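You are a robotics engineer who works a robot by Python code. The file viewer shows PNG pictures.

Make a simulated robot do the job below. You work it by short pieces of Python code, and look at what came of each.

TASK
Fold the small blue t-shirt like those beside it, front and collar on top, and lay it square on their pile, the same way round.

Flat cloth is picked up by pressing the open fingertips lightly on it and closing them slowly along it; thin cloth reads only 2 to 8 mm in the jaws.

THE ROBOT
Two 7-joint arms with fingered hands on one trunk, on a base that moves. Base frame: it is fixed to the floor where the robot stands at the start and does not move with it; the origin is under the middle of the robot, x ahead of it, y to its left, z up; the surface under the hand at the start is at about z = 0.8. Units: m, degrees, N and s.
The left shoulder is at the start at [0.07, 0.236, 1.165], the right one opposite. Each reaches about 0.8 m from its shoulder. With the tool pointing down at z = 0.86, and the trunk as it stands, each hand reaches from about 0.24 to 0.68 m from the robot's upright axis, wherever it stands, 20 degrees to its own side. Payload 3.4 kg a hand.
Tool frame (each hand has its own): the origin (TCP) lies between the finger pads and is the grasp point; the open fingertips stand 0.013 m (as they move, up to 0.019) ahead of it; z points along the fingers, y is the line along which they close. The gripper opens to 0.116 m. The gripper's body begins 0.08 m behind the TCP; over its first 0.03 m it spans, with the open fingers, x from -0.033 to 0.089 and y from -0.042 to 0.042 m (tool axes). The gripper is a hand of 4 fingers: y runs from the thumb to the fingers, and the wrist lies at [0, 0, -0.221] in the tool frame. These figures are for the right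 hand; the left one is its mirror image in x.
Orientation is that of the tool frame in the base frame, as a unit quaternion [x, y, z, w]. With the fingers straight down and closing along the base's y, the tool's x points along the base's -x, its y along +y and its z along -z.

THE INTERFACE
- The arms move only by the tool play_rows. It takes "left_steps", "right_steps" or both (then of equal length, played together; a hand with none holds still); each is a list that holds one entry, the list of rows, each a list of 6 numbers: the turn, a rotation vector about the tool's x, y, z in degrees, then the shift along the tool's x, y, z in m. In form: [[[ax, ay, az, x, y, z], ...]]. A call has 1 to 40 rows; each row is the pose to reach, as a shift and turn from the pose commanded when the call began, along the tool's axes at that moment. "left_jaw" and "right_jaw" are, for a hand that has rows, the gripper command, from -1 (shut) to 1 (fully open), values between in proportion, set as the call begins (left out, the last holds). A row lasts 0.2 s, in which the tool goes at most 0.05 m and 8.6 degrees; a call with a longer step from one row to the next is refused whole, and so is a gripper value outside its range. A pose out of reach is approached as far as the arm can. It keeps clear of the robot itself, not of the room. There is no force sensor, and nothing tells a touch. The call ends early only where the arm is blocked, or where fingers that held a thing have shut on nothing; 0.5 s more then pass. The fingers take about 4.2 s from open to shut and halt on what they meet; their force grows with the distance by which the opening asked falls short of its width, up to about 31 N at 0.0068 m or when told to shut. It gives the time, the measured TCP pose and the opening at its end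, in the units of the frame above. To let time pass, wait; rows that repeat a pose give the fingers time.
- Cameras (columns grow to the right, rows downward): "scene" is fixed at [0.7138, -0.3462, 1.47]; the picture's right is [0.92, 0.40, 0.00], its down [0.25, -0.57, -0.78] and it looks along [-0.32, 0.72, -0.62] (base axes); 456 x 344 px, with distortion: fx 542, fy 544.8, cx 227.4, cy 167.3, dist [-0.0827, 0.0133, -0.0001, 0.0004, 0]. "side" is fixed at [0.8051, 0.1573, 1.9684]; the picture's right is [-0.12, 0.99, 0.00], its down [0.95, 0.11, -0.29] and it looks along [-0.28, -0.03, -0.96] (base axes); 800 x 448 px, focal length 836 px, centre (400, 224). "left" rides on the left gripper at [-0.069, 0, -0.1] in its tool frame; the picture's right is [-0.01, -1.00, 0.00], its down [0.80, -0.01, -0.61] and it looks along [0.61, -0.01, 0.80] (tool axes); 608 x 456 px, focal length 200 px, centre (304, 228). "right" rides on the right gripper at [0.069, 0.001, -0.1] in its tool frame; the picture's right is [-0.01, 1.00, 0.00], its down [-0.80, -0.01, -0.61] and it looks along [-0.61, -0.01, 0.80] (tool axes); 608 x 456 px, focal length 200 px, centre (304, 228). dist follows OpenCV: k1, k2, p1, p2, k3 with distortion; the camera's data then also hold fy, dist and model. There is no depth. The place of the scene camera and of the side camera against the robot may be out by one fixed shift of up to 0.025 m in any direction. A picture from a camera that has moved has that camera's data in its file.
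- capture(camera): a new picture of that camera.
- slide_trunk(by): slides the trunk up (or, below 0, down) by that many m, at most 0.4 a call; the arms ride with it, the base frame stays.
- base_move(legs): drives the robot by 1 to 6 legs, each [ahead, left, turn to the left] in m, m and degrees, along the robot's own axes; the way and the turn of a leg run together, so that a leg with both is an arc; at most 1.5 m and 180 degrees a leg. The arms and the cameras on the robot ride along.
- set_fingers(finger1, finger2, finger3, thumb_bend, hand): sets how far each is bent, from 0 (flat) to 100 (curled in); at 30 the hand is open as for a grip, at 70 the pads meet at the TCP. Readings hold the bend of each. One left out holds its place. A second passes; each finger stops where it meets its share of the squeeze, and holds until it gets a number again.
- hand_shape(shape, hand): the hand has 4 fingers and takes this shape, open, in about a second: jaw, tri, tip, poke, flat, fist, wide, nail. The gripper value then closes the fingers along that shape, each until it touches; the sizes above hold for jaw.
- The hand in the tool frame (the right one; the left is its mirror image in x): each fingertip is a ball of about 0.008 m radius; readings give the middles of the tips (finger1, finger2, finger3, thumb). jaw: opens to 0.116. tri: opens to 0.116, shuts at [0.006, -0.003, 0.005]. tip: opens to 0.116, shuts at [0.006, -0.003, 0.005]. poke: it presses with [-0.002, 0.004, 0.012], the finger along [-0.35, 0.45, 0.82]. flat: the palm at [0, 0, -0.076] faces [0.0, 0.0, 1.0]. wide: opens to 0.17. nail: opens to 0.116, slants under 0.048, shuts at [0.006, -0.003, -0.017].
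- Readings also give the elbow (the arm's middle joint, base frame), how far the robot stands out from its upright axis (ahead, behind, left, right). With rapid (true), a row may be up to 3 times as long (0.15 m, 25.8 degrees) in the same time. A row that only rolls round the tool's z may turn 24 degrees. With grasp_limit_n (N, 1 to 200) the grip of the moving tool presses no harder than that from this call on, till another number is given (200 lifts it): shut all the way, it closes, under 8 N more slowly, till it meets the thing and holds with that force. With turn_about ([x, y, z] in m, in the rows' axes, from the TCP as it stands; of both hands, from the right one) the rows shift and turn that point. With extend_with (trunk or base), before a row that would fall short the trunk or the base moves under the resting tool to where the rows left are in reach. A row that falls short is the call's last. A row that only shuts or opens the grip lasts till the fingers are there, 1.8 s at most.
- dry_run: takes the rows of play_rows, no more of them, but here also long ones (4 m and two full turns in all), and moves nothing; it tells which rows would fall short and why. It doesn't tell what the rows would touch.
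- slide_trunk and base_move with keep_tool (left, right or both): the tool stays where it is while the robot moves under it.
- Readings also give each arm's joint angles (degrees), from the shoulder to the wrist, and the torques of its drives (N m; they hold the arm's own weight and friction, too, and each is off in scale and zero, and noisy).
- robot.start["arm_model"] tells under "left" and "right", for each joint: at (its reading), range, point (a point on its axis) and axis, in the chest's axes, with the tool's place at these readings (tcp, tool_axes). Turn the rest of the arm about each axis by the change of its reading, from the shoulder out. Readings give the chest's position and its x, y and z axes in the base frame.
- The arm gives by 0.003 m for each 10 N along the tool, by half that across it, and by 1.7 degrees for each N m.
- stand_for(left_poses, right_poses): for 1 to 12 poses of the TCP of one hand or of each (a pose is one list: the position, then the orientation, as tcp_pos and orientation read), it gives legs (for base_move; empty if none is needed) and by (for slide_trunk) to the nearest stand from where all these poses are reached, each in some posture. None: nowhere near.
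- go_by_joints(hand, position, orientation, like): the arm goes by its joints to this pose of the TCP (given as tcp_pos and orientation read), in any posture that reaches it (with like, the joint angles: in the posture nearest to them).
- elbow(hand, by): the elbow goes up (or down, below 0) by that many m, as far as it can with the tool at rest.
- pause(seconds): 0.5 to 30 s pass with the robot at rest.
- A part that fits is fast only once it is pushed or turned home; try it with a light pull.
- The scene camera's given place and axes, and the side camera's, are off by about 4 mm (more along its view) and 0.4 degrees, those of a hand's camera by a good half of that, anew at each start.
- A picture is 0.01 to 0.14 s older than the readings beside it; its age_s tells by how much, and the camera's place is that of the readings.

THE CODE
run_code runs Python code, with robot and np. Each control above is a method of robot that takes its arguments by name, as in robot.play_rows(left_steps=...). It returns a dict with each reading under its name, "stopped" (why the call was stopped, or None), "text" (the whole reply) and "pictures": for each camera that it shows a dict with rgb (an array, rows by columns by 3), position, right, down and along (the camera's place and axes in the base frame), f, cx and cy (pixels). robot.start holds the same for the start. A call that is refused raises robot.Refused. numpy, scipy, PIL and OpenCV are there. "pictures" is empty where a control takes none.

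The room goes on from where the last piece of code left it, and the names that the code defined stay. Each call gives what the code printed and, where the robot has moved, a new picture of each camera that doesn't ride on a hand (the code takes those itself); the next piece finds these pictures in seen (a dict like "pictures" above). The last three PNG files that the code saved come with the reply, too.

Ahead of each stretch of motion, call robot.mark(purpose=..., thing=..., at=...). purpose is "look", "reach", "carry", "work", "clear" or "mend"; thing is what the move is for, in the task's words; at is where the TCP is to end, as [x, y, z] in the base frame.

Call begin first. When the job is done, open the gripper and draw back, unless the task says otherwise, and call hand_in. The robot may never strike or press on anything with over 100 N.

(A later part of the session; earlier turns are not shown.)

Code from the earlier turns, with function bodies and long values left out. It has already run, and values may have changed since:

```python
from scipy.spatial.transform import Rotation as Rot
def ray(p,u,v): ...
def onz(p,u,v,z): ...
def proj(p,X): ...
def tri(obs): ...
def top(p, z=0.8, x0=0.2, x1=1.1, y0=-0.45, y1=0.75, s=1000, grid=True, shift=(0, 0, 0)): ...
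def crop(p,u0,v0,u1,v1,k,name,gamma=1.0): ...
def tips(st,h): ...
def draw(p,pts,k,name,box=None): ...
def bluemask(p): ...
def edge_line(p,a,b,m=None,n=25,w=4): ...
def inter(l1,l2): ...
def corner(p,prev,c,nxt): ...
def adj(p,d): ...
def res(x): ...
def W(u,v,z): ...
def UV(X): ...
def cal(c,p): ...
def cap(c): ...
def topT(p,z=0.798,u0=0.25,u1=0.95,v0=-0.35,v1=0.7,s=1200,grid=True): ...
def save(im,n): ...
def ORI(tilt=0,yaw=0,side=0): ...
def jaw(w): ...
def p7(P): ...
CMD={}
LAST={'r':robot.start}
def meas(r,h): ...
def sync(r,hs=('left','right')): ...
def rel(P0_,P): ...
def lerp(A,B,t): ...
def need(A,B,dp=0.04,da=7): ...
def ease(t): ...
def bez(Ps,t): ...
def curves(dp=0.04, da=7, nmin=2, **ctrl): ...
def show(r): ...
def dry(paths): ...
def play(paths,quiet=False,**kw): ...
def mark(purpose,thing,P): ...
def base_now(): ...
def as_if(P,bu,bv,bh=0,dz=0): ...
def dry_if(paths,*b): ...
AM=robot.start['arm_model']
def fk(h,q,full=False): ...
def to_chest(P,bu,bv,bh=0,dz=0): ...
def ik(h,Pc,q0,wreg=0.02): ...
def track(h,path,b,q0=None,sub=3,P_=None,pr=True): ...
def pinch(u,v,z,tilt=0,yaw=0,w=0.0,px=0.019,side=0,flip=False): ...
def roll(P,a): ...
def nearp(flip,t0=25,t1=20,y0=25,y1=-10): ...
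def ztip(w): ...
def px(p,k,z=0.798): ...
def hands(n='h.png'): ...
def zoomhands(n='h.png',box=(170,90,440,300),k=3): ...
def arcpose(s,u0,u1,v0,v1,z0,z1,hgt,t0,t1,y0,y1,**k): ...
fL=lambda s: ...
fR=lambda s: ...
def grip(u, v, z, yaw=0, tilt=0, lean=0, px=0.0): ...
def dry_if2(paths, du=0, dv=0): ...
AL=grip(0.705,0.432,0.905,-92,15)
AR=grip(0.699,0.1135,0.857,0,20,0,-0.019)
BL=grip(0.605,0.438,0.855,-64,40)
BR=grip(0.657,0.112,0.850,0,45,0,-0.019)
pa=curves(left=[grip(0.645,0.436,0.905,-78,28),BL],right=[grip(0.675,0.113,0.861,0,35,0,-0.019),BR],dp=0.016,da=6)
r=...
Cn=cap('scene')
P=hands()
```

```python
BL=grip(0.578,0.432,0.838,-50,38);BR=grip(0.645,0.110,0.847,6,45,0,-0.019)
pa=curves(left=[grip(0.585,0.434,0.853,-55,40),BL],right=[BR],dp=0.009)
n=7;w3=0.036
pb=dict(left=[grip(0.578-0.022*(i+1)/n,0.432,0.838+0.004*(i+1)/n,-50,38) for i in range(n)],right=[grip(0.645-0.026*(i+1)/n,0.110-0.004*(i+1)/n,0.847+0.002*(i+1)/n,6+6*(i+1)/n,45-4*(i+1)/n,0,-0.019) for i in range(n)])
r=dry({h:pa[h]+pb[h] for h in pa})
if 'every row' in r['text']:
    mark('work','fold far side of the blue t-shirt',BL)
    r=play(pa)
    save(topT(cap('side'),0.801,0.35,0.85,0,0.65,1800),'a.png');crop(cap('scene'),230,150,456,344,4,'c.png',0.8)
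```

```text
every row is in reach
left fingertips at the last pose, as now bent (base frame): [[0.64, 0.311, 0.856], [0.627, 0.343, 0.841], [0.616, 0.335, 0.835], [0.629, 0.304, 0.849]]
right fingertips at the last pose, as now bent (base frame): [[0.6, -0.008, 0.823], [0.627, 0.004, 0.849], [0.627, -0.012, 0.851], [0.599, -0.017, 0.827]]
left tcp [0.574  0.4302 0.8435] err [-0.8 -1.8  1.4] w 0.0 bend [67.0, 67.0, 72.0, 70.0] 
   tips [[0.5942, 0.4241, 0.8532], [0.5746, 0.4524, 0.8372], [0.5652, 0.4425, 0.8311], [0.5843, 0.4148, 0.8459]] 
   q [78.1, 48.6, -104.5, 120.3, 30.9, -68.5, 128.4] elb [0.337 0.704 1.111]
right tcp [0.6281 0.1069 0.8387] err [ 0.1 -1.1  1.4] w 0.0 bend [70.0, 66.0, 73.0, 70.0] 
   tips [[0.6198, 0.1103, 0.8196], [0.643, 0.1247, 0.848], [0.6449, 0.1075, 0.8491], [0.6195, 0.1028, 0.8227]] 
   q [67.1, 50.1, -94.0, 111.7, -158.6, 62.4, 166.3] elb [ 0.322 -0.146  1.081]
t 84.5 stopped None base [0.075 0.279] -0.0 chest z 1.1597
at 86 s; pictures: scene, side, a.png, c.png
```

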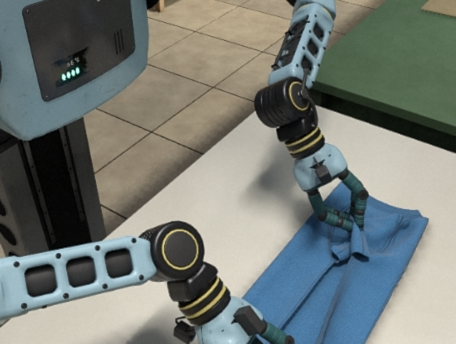

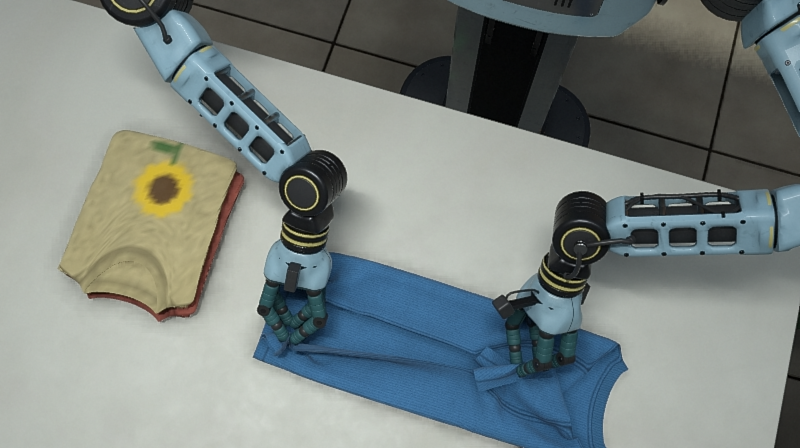

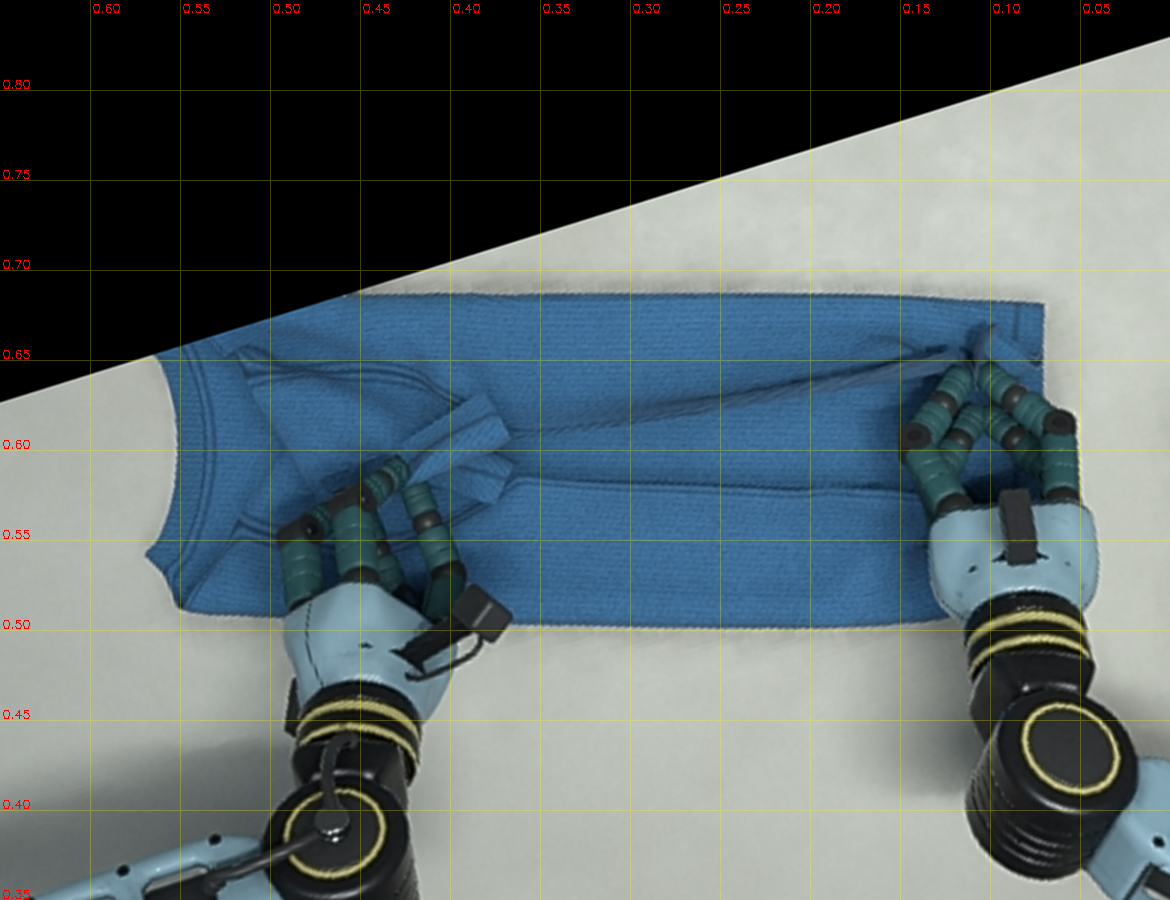

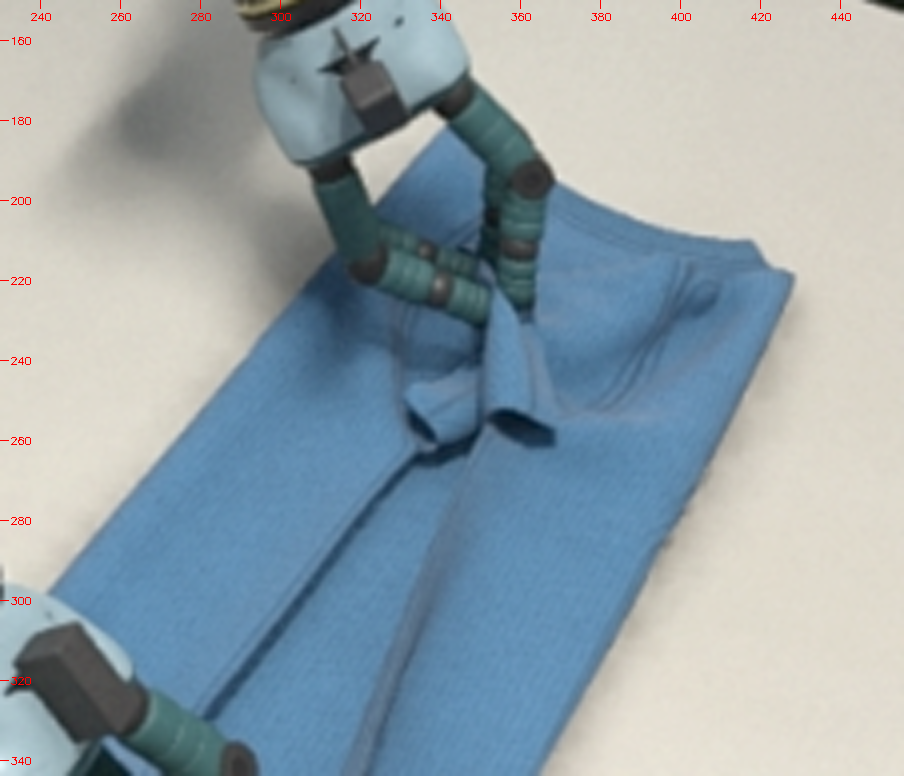

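```python
n=8;w3=0.036
fs=[0,0.03,0.1,0.25,0.45,0.65,0.85,1.0]
pb=dict(left=[grip(0.578-0.03*f,0.432,0.838+0.012*f,-50,38) for f in fs],right=[grip(0.645-0.036*f,0.110-0.004*f,0.847+0.004*f,6+6*f,45-6*f,0,-0.019) for f in fs])
mark('clear','far side of the blue t-shirt',pb['left'][-1])
r=play(pb,left_jaw=jaw(w3),right_jaw=jaw(w3))
P=hands();save(topT(cap('side'),0.801,0.35,0.85,0,0.65,1800),'a.png');crop(cap('scene'),230,150,456,344,4,'c.png',0.8)
```

```text
left tcp [0.544  0.4303 0.8549] err [-0.8 -1.7  0.8] w 0.0375 bend [58.0, 57.0, 57.0, 57.0] 
   tips [[0.5723, 0.4329, 0.8714], [0.5528, 0.4624, 0.8569], [0.521, 0.4282, 0.8313], [0.5414, 0.3986, 0.846]] 
   q [77.8, 51.5, -104.1, 127.6, 29.7, -72.7, 130.3] elb [0.327 0.714 1.112]
right tcp [0.591  0.1008 0.8442] err [-0.3 -1.3  0.9] w 0.0356 bend [58.0, 58.0, 58.0, 58.0] 
   tips [[0.5756, 0.123, 0.8249], [0.604, 0.1311, 0.8497], [0.6133, 0.0794, 0.8551], [0.5848, 0.0715, 0.8326]] 
   q [69.1, 54.4, -94.3, 118.7, -150.8, 65.8, 157.9] elb [ 0.31  -0.16   1.093]
t 88.5 stopped None base [0.075 0.279] -0.0 chest z 1.1597
at 89 s; pictures: scene, side, h.png, a.png, c.png
```

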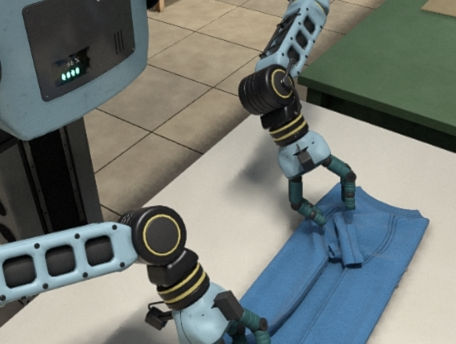

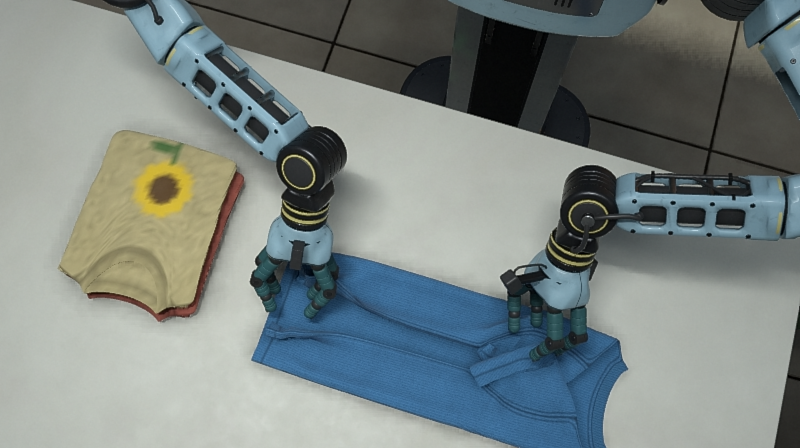

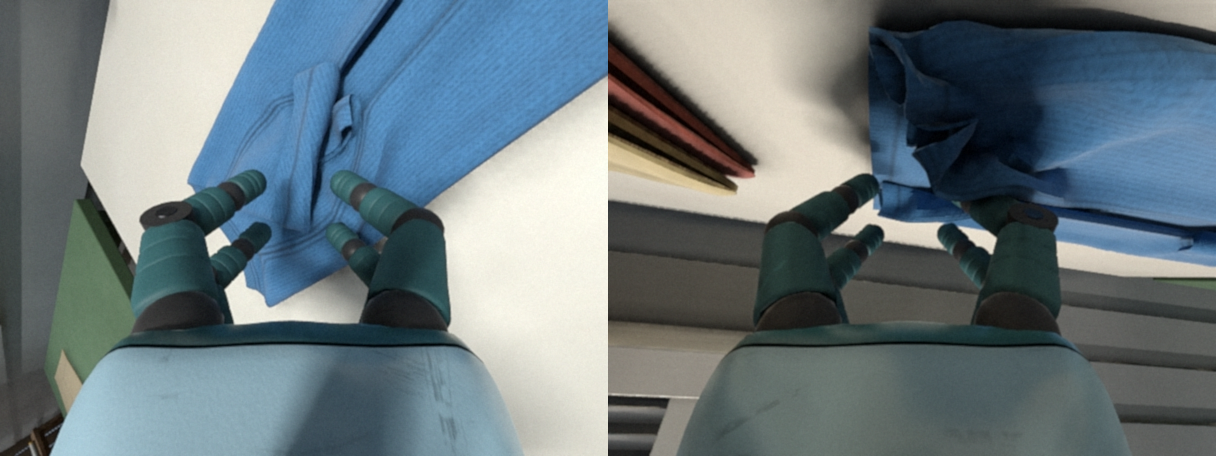

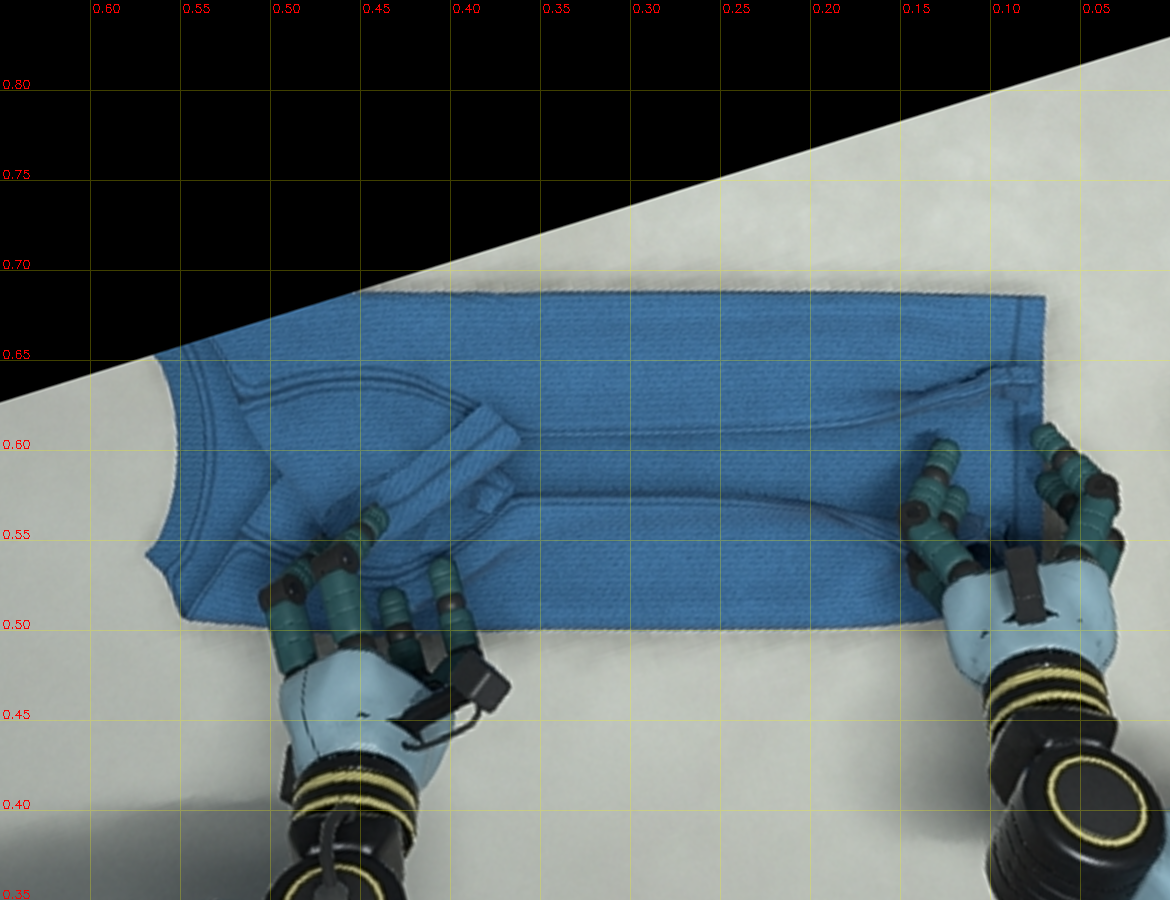

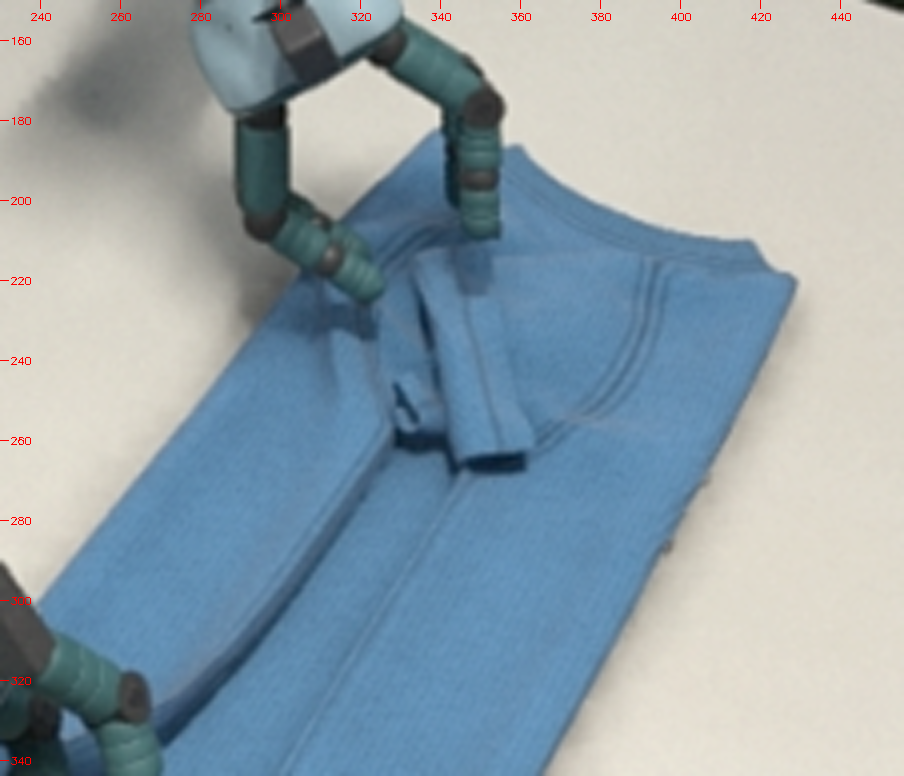

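```python
crop(P['right'],230,0,530,260,4,'a.png',0.7)
crop(cap('scene'),150,260,330,344,6,'b.png',0.7)
crop(cap('side'),240,230,400,380,7,'c.png',0.7)
```

```text
at 89 s; pictures: a.png, b.png, c.png
```

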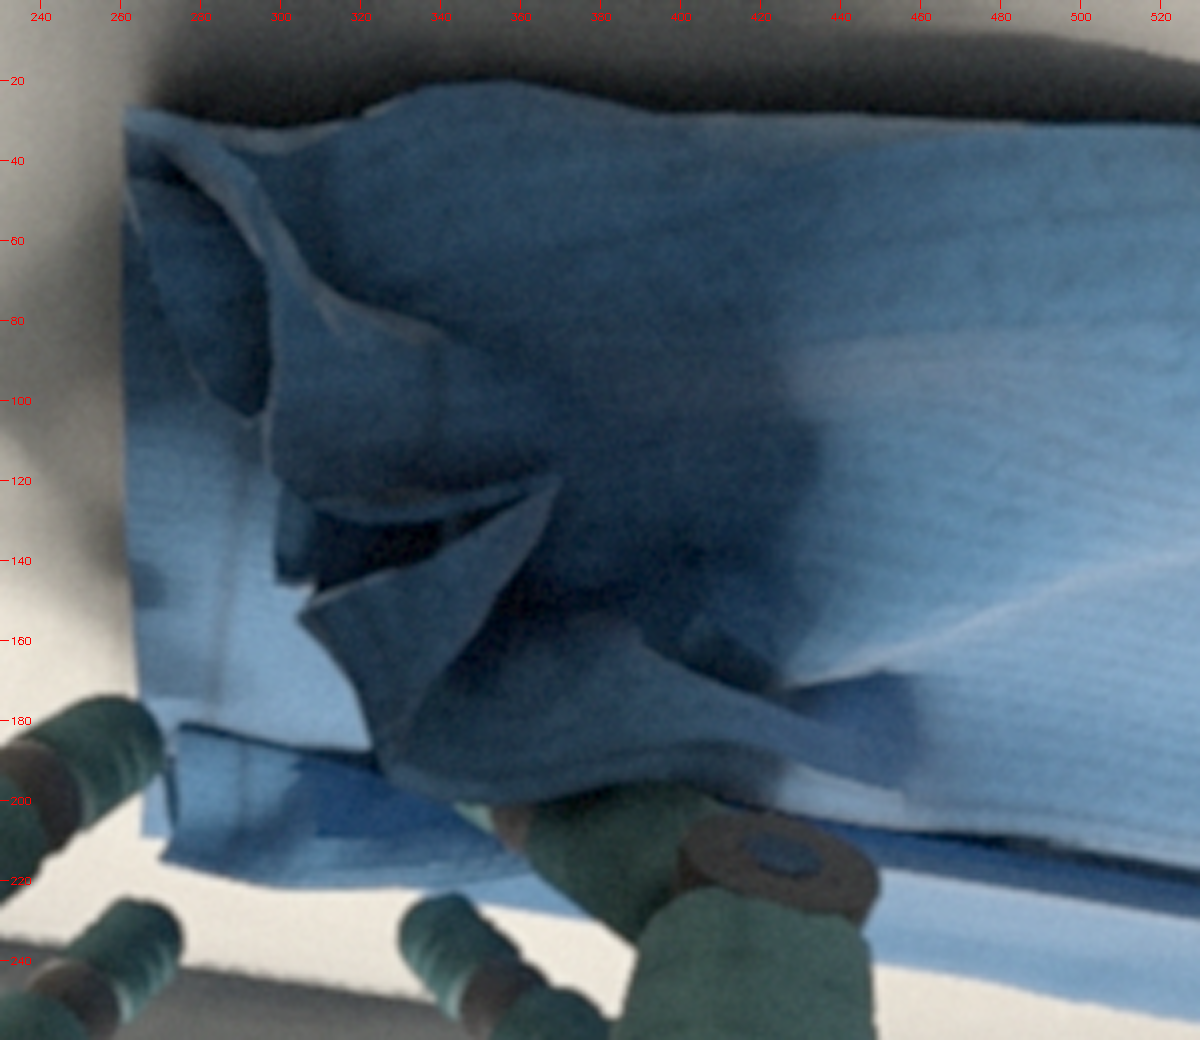

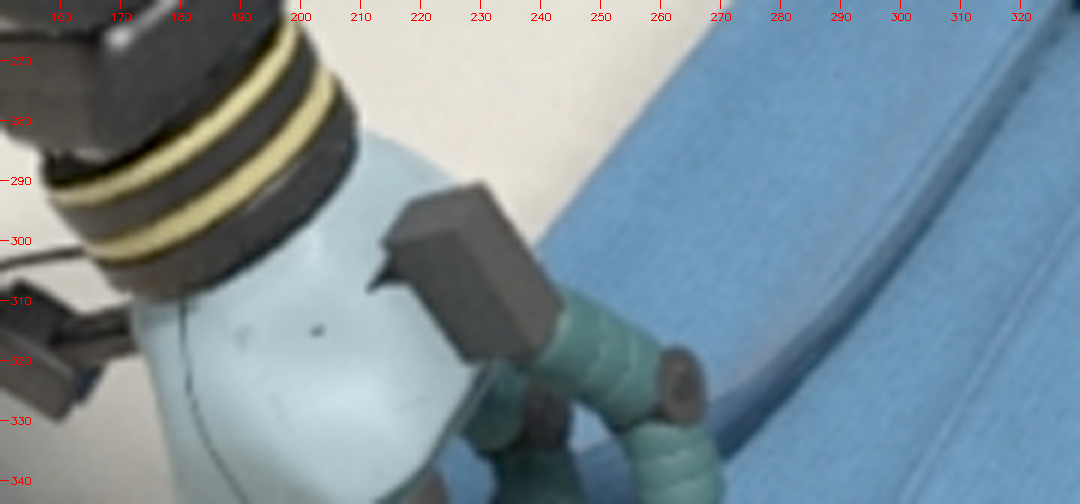

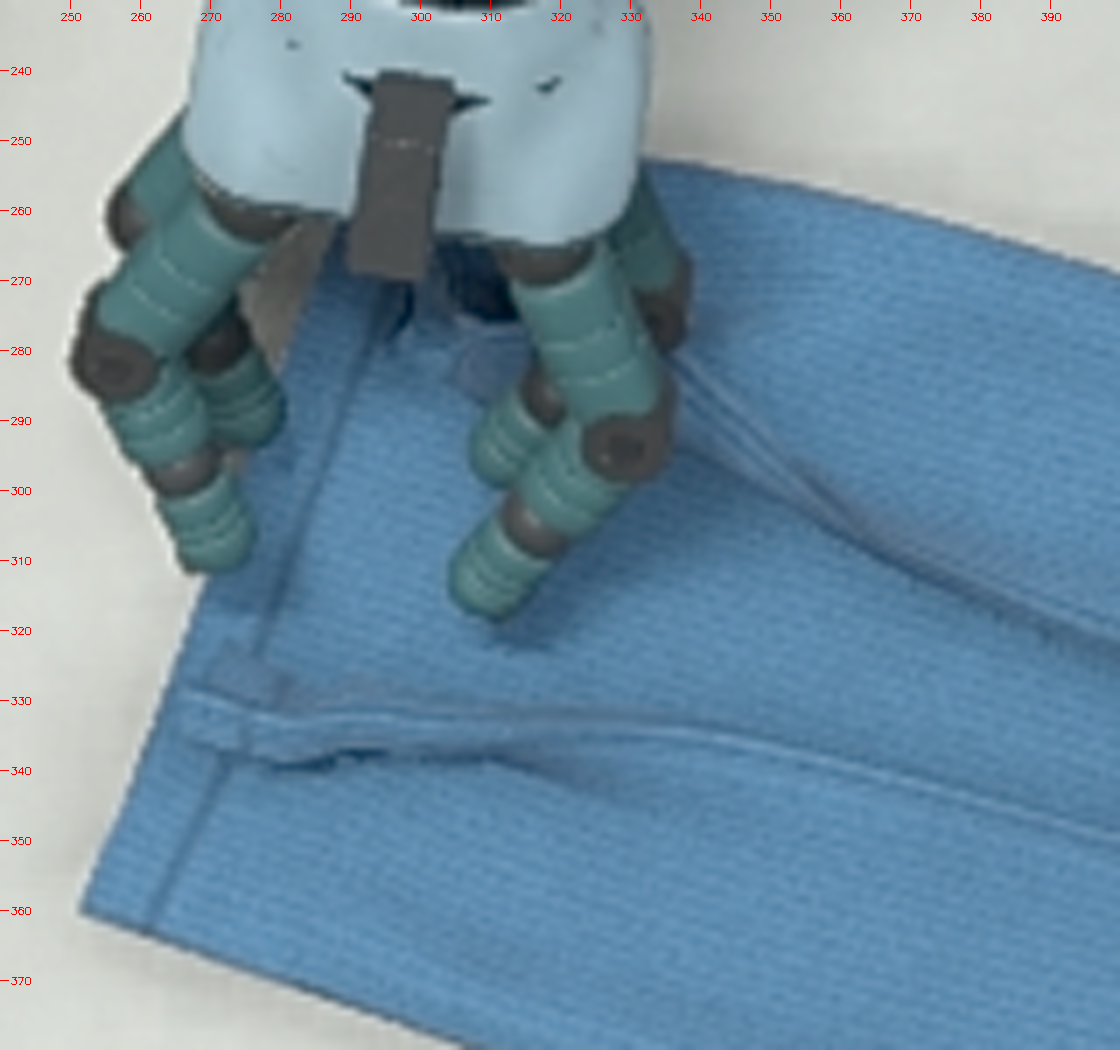

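```python
def HL(v,z,lean=0,u=0.672,t=-8): return grip(u,v,z,-180,t,lean,0.019)
def HR(v,z,lean=0,u=0.522,t=20): return grip(u,v,z,0,t,lean,0.019)
def evalstand(b,poses,q0s):
    worst=1e9;out=[]
    for h in('left','right'):
        q=np.array(q0s[h],float);rg=np.array(AM[h]['range'])
        for P in poses[h]:
            q,e=ik(h,to_chest(P,*b),q,0.01)
            m=np.min(np.minimum(q-rg[:,0],rg[:,1]-q))-5*e;worst=min(worst,m);out.append(int(m))
    return worst,out
q0s=dict(left=[85,35,-95,85,80,-75,-40],right=[85,35,-100,85,-95,75,120])
A=dict(left=[HL(0.103,0.81),HL(0.23,0.96,-10)],right=[HR(0.103,0.81),HR(0.23,0.96,-10)])
B=dict(left=[HL(0.41,0.96,-10),HL(0.53,0.83,-20),HL(0.34,0.81,10),HL(0.36,1.08,0)],right=[HR(0.41,0.96,-10),HR(0.53,0.83,-20),HR(0.34,0.81,10),HR(0.36,1.08,0)])
import time;t0=time.time()
for bh in(-20,-35):
  for bu in(0.08,0.14):
    print(bh,bu,'A',[(bv,evalstand((bu,bv,bh),A,q0s)[1]) for bv in(0.12,0.2,0.28)])
    print(bh,bu,'B',[(bv,evalstand((bu,bv,bh),B,q0s)[1]) for bv in(0.42,0.5,0.56)])
print(time.time()-t0)
```

```text
-20 0.08 A [(0.12, [33, 25, 14, -208]), (0.2, [31, 27, 18, 1]), (0.28, [-69, -230, 24, 11])]
-20 0.08 B [(0.42, [28, 43, 23, 12, 9, -316, 23, 17]), (0.5, [28, 44, -116, -17, 12, -92, 30, 23]), (0.56, [26, 43, -243, -128, 16, 4, 35, 29])]
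-20 0.14 A [(0.12, [35, 26, 8, -159]), (0.2, [34, 29, 13, 0]), (0.28, [21, 30, 20, 1])]
-20 0.14 B [(0.42, [30, 44, 27, 16, 0, -256, 19, 8]), (0.5, [31, 47, 9, 14, 2, -21, 26, 14]), (0.56, [30, 47, -123, 3, 7, 5, 30, 22])]
-35 0.08 A [(0.12, [36, 23, -20, -455]), (0.2, [35, 26, 12, -230]), (0.28, [33, 28, 24, -23])]
-35 0.08 B [(0.42, [27, 48, 29, 13, -124, -530, 15, 6]), (0.5, [29, 48, 26, 13, 5, -318, 27, 19]), (0.56, [29, 50, -44, -55, 15, -166, 34, 27])]
-35 0.14 A [(0.12, [37, 27, 6, -385]), (0.2, [36, 27, 20, -150]), (0.28, [35, 29, 27, 4])]
-35 0.14 B [(0.42, [29, 32, 30, 14, -36, -440, 24, 14]), (0.5, [31, 33, 28, 16, 12, -224, 34, 25]), (0.56, [32, 36, 26, 16, 18, -64, 40, 32])]
5.253950119018555
at 89 s; pictures: none, as the robot has not moved
```

```python
def AB(t=20,ln=-10):
    A=dict(left=[HL(0.103,0.81),HL(0.175,0.94,-5)],right=[HR(0.103,0.81,t=t),HR(0.175,0.94,-5,t=t)])
    B=dict(left=[HL(0.53-0.29,0.83,ln)],right=[HR(0.53-0.29,0.83,ln,t=t)])
    return {h:A[h]+B[h] for h in A}
for bh in(-10,-20):
  for bu in(0.08,0.11,0.14):
    print(bh,bu,[(bv,evalstand((bu,bv,bh),AB(),q0s)[1]) for bv in(0.16,0.2,0.24,0.28)])
for h in('left','right'): track(h,AB()[h],(0.11,0.24,-20),q0=q0s[h])
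```

```text
-10 0.08 [(0.16, [6, 25, 36, 11, 3, 2]), (0.2, [-59, 24, 36, 14, 4, 6]), (0.24, [-131, 23, 35, 17, 6, 6]), (0.28, [-208, 3, 33, 20, 9, 7])]
-10 0.11 [(0.16, [25, 27, 37, 9, 0, 3]), (0.2, [10, 26, 37, 11, 0, 2]), (0.24, [-59, 26, 37, 15, 2, 3]), (0.28, [-138, 22, 37, 18, 5, 4])]
-10 0.14 [(0.16, [31, 28, 39, 6, 0, 0]), (0.2, [21, 28, 39, 9, 0, 0]), (0.24, [5, 27, 39, 12, 0, 0]), (0.28, [-72, 27, 38, 16, 0, 1])]
-20 0.08 [(0.16, [32, 26, 38, 15, 8, -127]), (0.2, [31, 27, 38, 18, 11, -17]), (0.24, [5, 26, 38, 21, 12, 7]), (0.28, [-69, 25, 38, 24, 15, 13])]
-20 0.11 [(0.16, [33, 27, 40, 13, 5, -90]), (0.2, [33, 28, 40, 15, 6, 1]), (0.24, [27, 28, 40, 18, 8, 9]), (0.28, [-1, 27, 39, 22, 10, 9])]
-20 0.14 [(0.16, [34, 28, 41, 10, 0, -59]), (0.2, [34, 29, 41, 13, 2, 3]), (0.24, [33, 29, 41, 16, 3, 5]), (0.28, [21, 29, 41, 20, 6, 6])]
   left [ 76.   5. -91.  43.  90. -83. -32.] err 0.0 margin 28 elbow [ 0.33  0.23 -0.06]
   left [ 92.  30. -93.  75. 102. -87. -26.] err 0.0 margin 28 elbow [0.32 0.35 0.01]
   left [ 77.  44. -92.  83.  94. -74. -33.] err 0.0 margin 41 elbow [ 0.28  0.4  -0.05]
   right [  65.   21.  -89.  103. -132.   79.  155.] err 0.0 margin 17 elbow [ 0.31 -0.31 -0.11]
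   right [  84.    4.  -87.   99. -116.   93.  163.] err 0.0 margin 9 elbow [ 0.34 -0.23 -0.02]
   right [  69.  -13.  -94.   80. -132.   91.  163.] err 0.0 margin 9 elbow [ 0.31 -0.15 -0.09]
at 89 s; pictures: none, as the robot has not moved
```

```python
def ride(P,b0,b1):
    # where a pose must be at stand b0 to come to P at stand b1
    M=Rot.from_euler('z',b0[2]-b1[2],degrees=True).as_matrix()
    return (W(b0[0],b0[1],0)+M@(P[0]-W(b1[0],b1[1],0)),M@P[1])
def stand():
    b=LAST['r']['robot x, y, heading'];p=UV([b[0],b[1],0]);return (p[0],p[1],b[2]+10.66)
def leg(b0,b1):
    d=np.array([b1[0]-b0[0],b1[1]-b0[1]]);a=np.radians(b1[2]-b0[2]);m=-(np.radians(b0[2])+a/2)
    k=1 if abs(a)<1e-3 else (a/2)/np.sin(a/2)
    return [float(k*(d[0]*np.cos(m)-d[1]*np.sin(m))),float(k*(d[0]*np.sin(m)+d[1]*np.cos(m))),float(b1[2]-b0[2])]
b0=stand();bA=(0.10,0.24,-20)
EL=ride(HL(0.14,0.875),b0,bA);ER=HR(0.10,0.865)
fs=[0.2,0.5,0.8,1.0]
p1=dict(left=[grip(0.548+0.012*f,0.432,0.85+0.035*f,-50-14*f,38-10*f) for f in fs],right=[grip(0.609+0.034*f,0.106-0.016*f,0.851+0.003*f,12-4*f,39,0,-0.019) for f in fs])
keep=dict(CMD);CMD.update({h:p1[h][-1] for h in p1})
p2=curves(left=[grip(0.60,0.42,0.92,-115,8),EL],right=[grip(0.655,0.088,0.90,6,32,0,-0.019),grip(0.58,0.095,0.92,2,24,0,-0.019),ER],dp=0.03,da=8.2)
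CMD.update(keep);pa={h:p1[h]+p2[h] for h in p1};print(len(pa['left']))
r=dry(pa)
if 'every row' in r['text']:
    mark('reach','hem of the blue t-shirt',ER)
    r=play(pa,left_jaw=jaw(0.04),right_jaw=jaw(0.04))
    P=hands();save(topT(cap('side'),0.801,0.35,0.85,0,0.65,1800),'a.png');crop(cap('scene'),150,150,456,344,4,'c.png',0.8)
```

```text
20
every row is in reach
left fingertips at the last pose, as now bent (base frame): [[0.672, 0.221, 0.882], [0.709, 0.226, 0.877], [0.701, 0.278, 0.877], [0.663, 0.272, 0.881]]
right fingertips at the last pose, as now bent (base frame): [[0.536, 0.026, 0.866], [0.571, 0.02, 0.879], [0.562, -0.031, 0.879], [0.527, -0.025, 0.867]]
left tcp [0.6282 0.3717 0.884 ] err [-1.4 -2.4  1.2] w 0.0408 bend [56.0, 56.0, 56.0, 56.0] 
   tips [[0.6181, 0.3395, 0.8827], [0.6551, 0.3511, 0.8782], [0.6356, 0.405, 0.878], [0.6005, 0.3916, 0.8825]] 
   q [87.2, 15.7, -96.3, 57.9, 98.4, -86.0, -28.7] elb [0.411 0.564 1.144]
right tcp [0.5379 0.0989 0.8774] err [-0.2 -1.1  1. ] w 0.0394 bend [56.0, 56.0, 56.0, 56.0] 
   tips [[0.5218, 0.1266, 0.8666], [0.5577, 0.1266, 0.8796], [0.5568, 0.0709, 0.8792], [0.5223, 0.0712, 0.8665]] 
   q [74.7, 56.1, -87.4, 121.7, -121.1, 78.0, 158.5] elb [ 0.311 -0.165  1.115]
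t 93.4 stopped None base [0.075 0.279] -0.0 chest z 1.1601
at 93 s; pictures: scene, side, h.png, a.png, c.png
```

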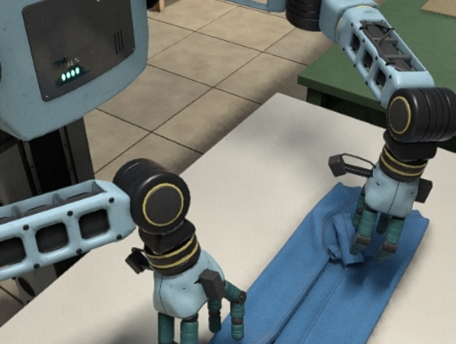

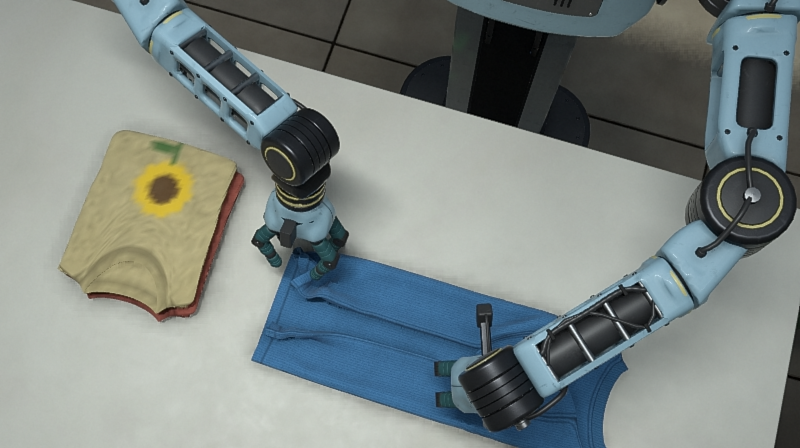

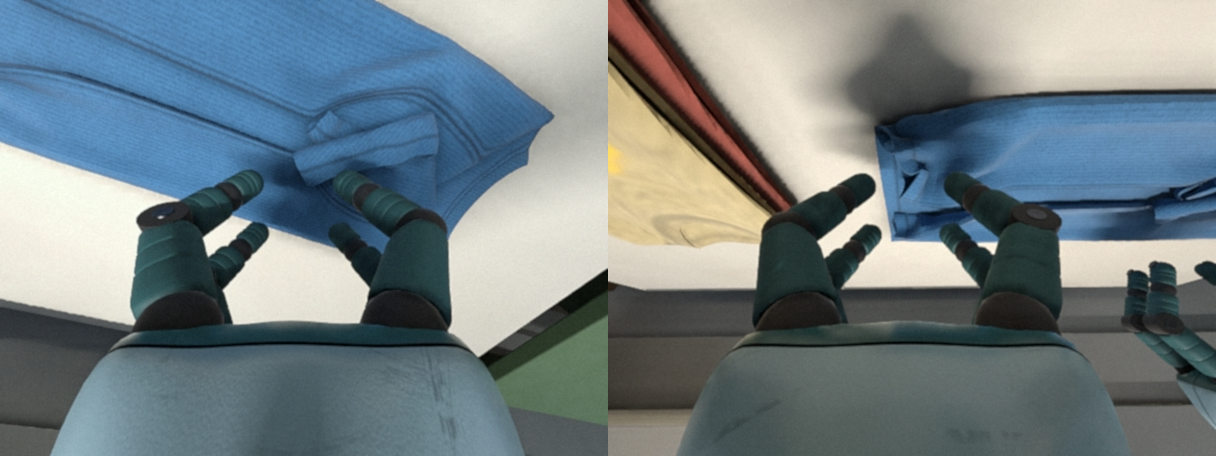

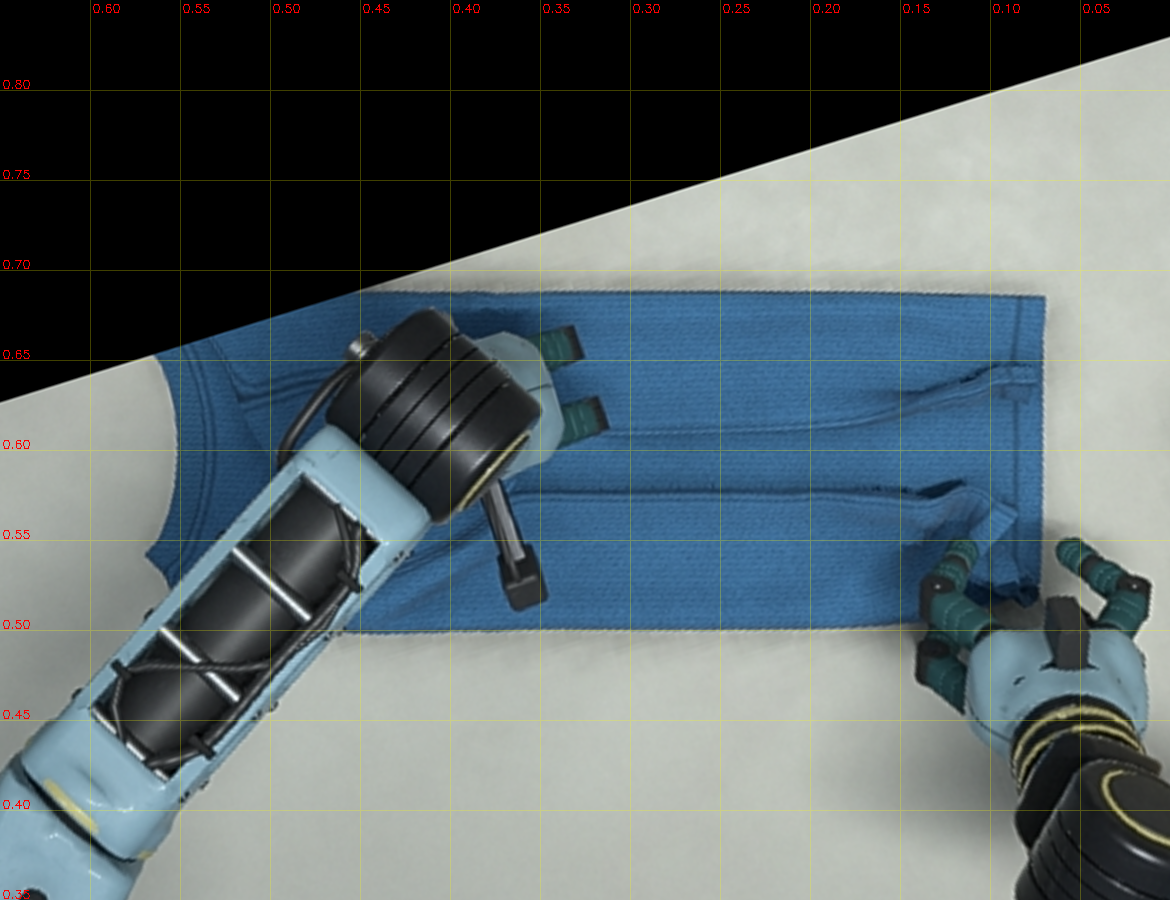

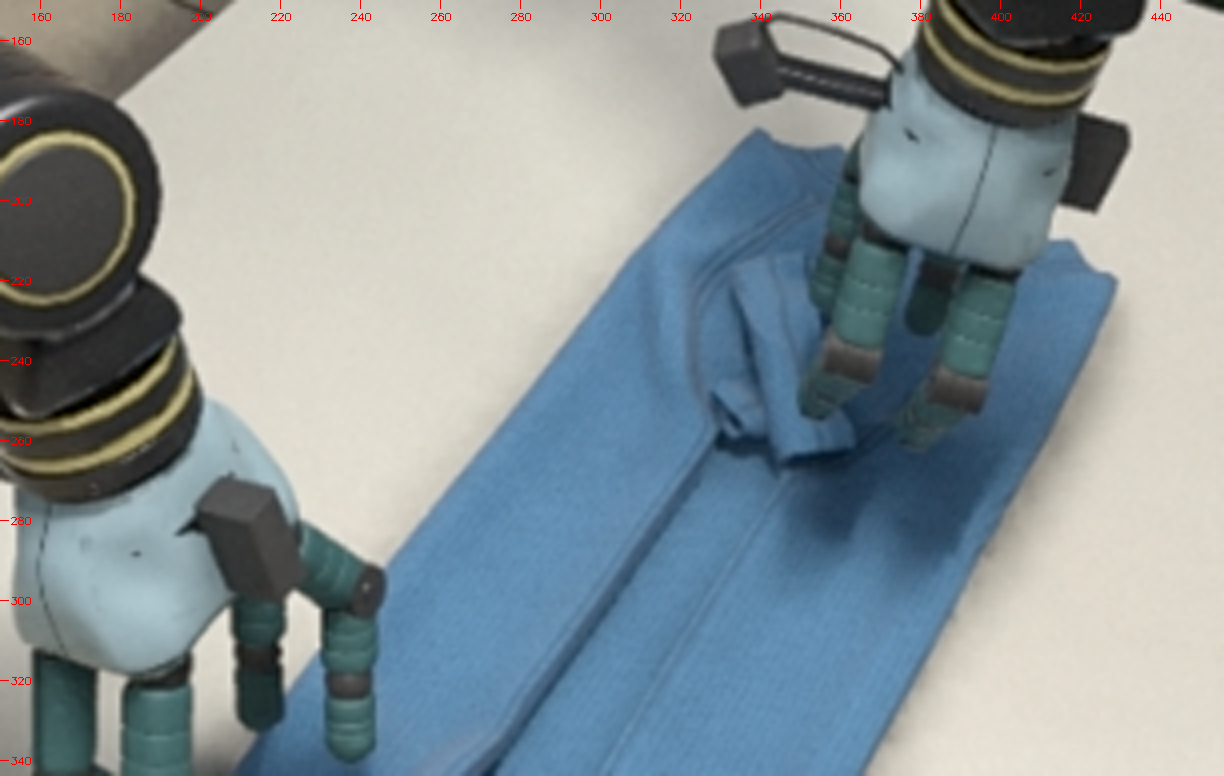

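```python
mark('reach','hem of the blue t-shirt',HL(0.14,0.875))
lg=leg(stand(),bA);print(lg)
r=robot.base_move(legs=[lg],keep_tool='right');LAST['r']=r;sync(r,['left']);show(r)
P=hands();save(np.hstack([topT(P['left'],0.803,0.47,0.73,0.03,0.25,2500),topT(P['right'],0.803,0.47,0.73,0.03,0.25,2500)]),'b.png')
```

```text
[0.03179752870605154, -0.034234952286255456, -19.96]
left tcp [0.6519 0.1379 0.8836] err [0. 0. 0.] w 0.0408 bend [56.0, 56.0, 56.0, 56.0] 
   tips [[0.6315, 0.111, 0.8823], [0.6702, 0.1094, 0.8778], [0.6702, 0.1667, 0.8776], [0.6327, 0.166, 0.882]] 
   q [87.2, 15.8, -96.3, 57.9, 98.3, -86.0, -28.5] elb [0.512 0.393 1.144]
right tcp [0.5384 0.0994 0.8772] err [ 0.3 -0.6  0.8] w 0.0394 bend [56.0, 56.0, 56.0, 56.0] 
   tips [[0.5223, 0.127, 0.8665], [0.5582, 0.1271, 0.8795], [0.5573, 0.0714, 0.8789], [0.5229, 0.0716, 0.8662]] 
   q [76.8, 21.2, -89.6, 104.6, -121.0, 80.0, 155.3] elb [ 0.3   -0.159  1.099]
t 96.7 stopped None base [0.093 0.242] -20.0 chest z 1.1597
at 97 s; pictures: scene, side, h.png, b.png
```

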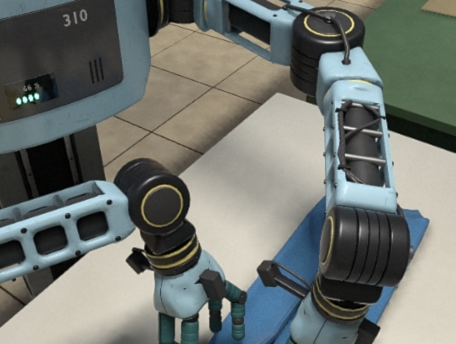

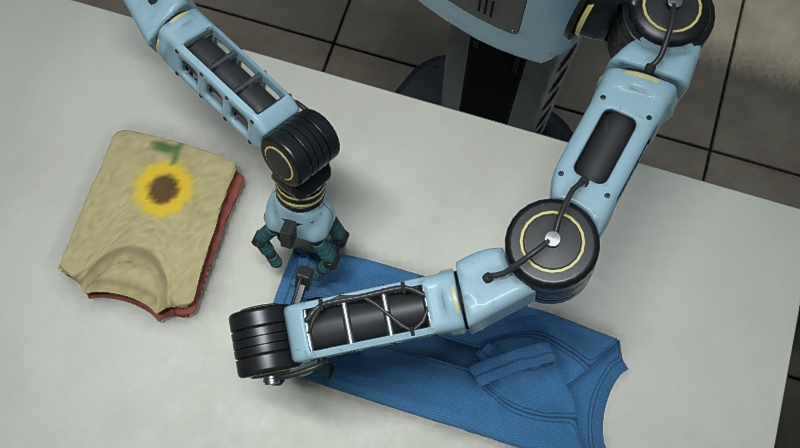

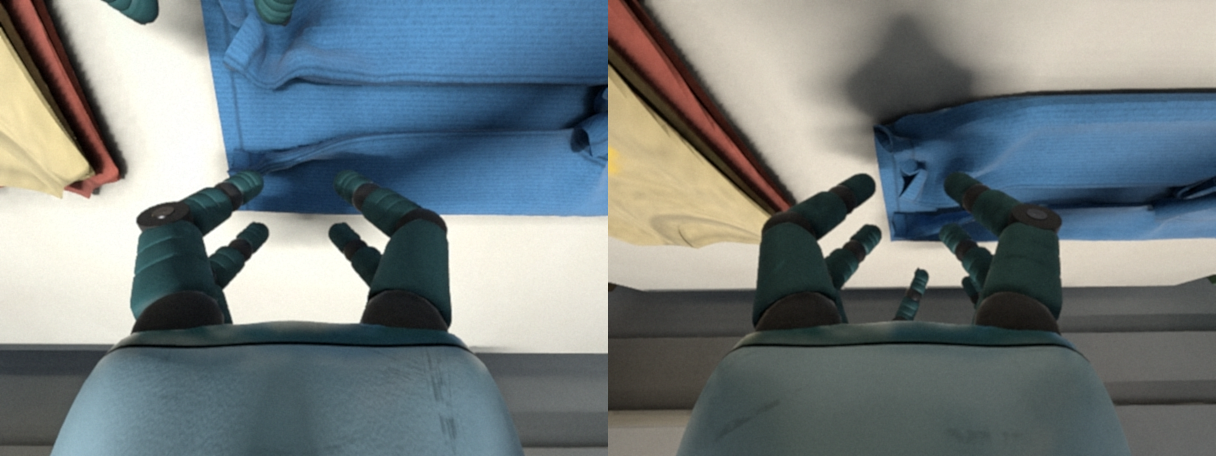

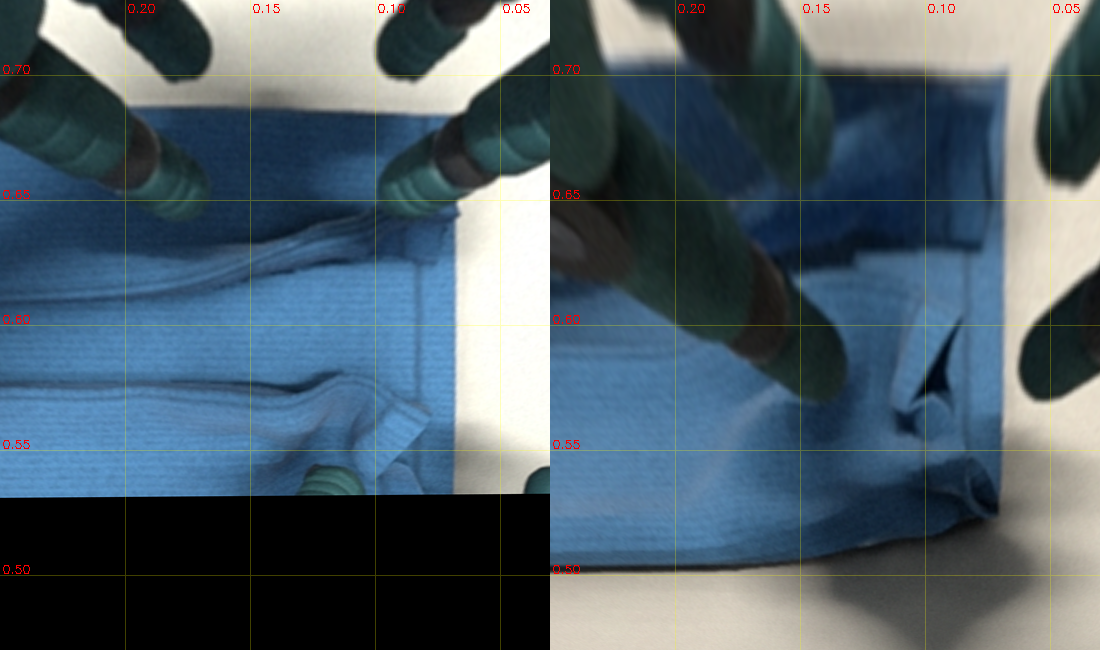

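```python
def HL(v,z,lean=0,u=0.669,t=-9): return grip(u,v,z,-180,t,lean,0.019)
def HR(v,z,lean=0,u=0.535,t=22): return grip(u,v,z,0,t,lean,0.019)
pa=curves(left=[HL(0.107,0.85),HL(0.106,0.8095)],right=[HR(0.106,0.845),HR(0.106,0.8095)],dp=0.013)
r=dry(pa)
if 'every row' in r['text']:
    mark('reach','hem of the blue t-shirt',pa['left'][-1])
    r=play(pa)
    P=zoomhands()
```

```text
every row is in reach
left fingertips at the last pose, as now bent (base frame): [[0.635, -0.04, 0.817], [0.672, -0.047, 0.811], [0.682, 0.008, 0.811], [0.645, 0.015, 0.816]]
right fingertips at the last pose, as now bent (base frame): [[0.55, 0.032, 0.811], [0.585, 0.026, 0.825], [0.574, -0.029, 0.825], [0.541, -0.023, 0.811]]
left tcp [0.6507 0.1058 0.8195] err [-0.4 -0.2  1.9] w 0.041 bend [56.0, 56.0, 56.0, 56.0] 
   tips [[0.6301, 0.0789, 0.8184], [0.6688, 0.0773, 0.8133], [0.6689, 0.1347, 0.8131], [0.6314, 0.1339, 0.8183]] 
   q [79.4, 2.4, -96.3, 37.0, 96.0, -82.5, -36.1] elb [0.489 0.333 1.106]
right tcp [0.5498 0.1059 0.8238] err [-0.9 -0.1  2.4] w 0.0394 bend [57.0, 56.0, 56.0, 56.0] 
   tips [[0.5339, 0.1328, 0.812], [0.5695, 0.1337, 0.8268], [0.5687, 0.078, 0.8263], [0.5347, 0.0781, 0.8123]] 
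   q [71.6, 18.6, -93.6, 98.9, -129.0, 73.6, 155.9] elb [ 0.299 -0.146  1.073]
t 98.9 stopped None base [0.093 0.242] -20.0 chest z 1.1599
at 99 s; pictures: scene, side, h.png
```

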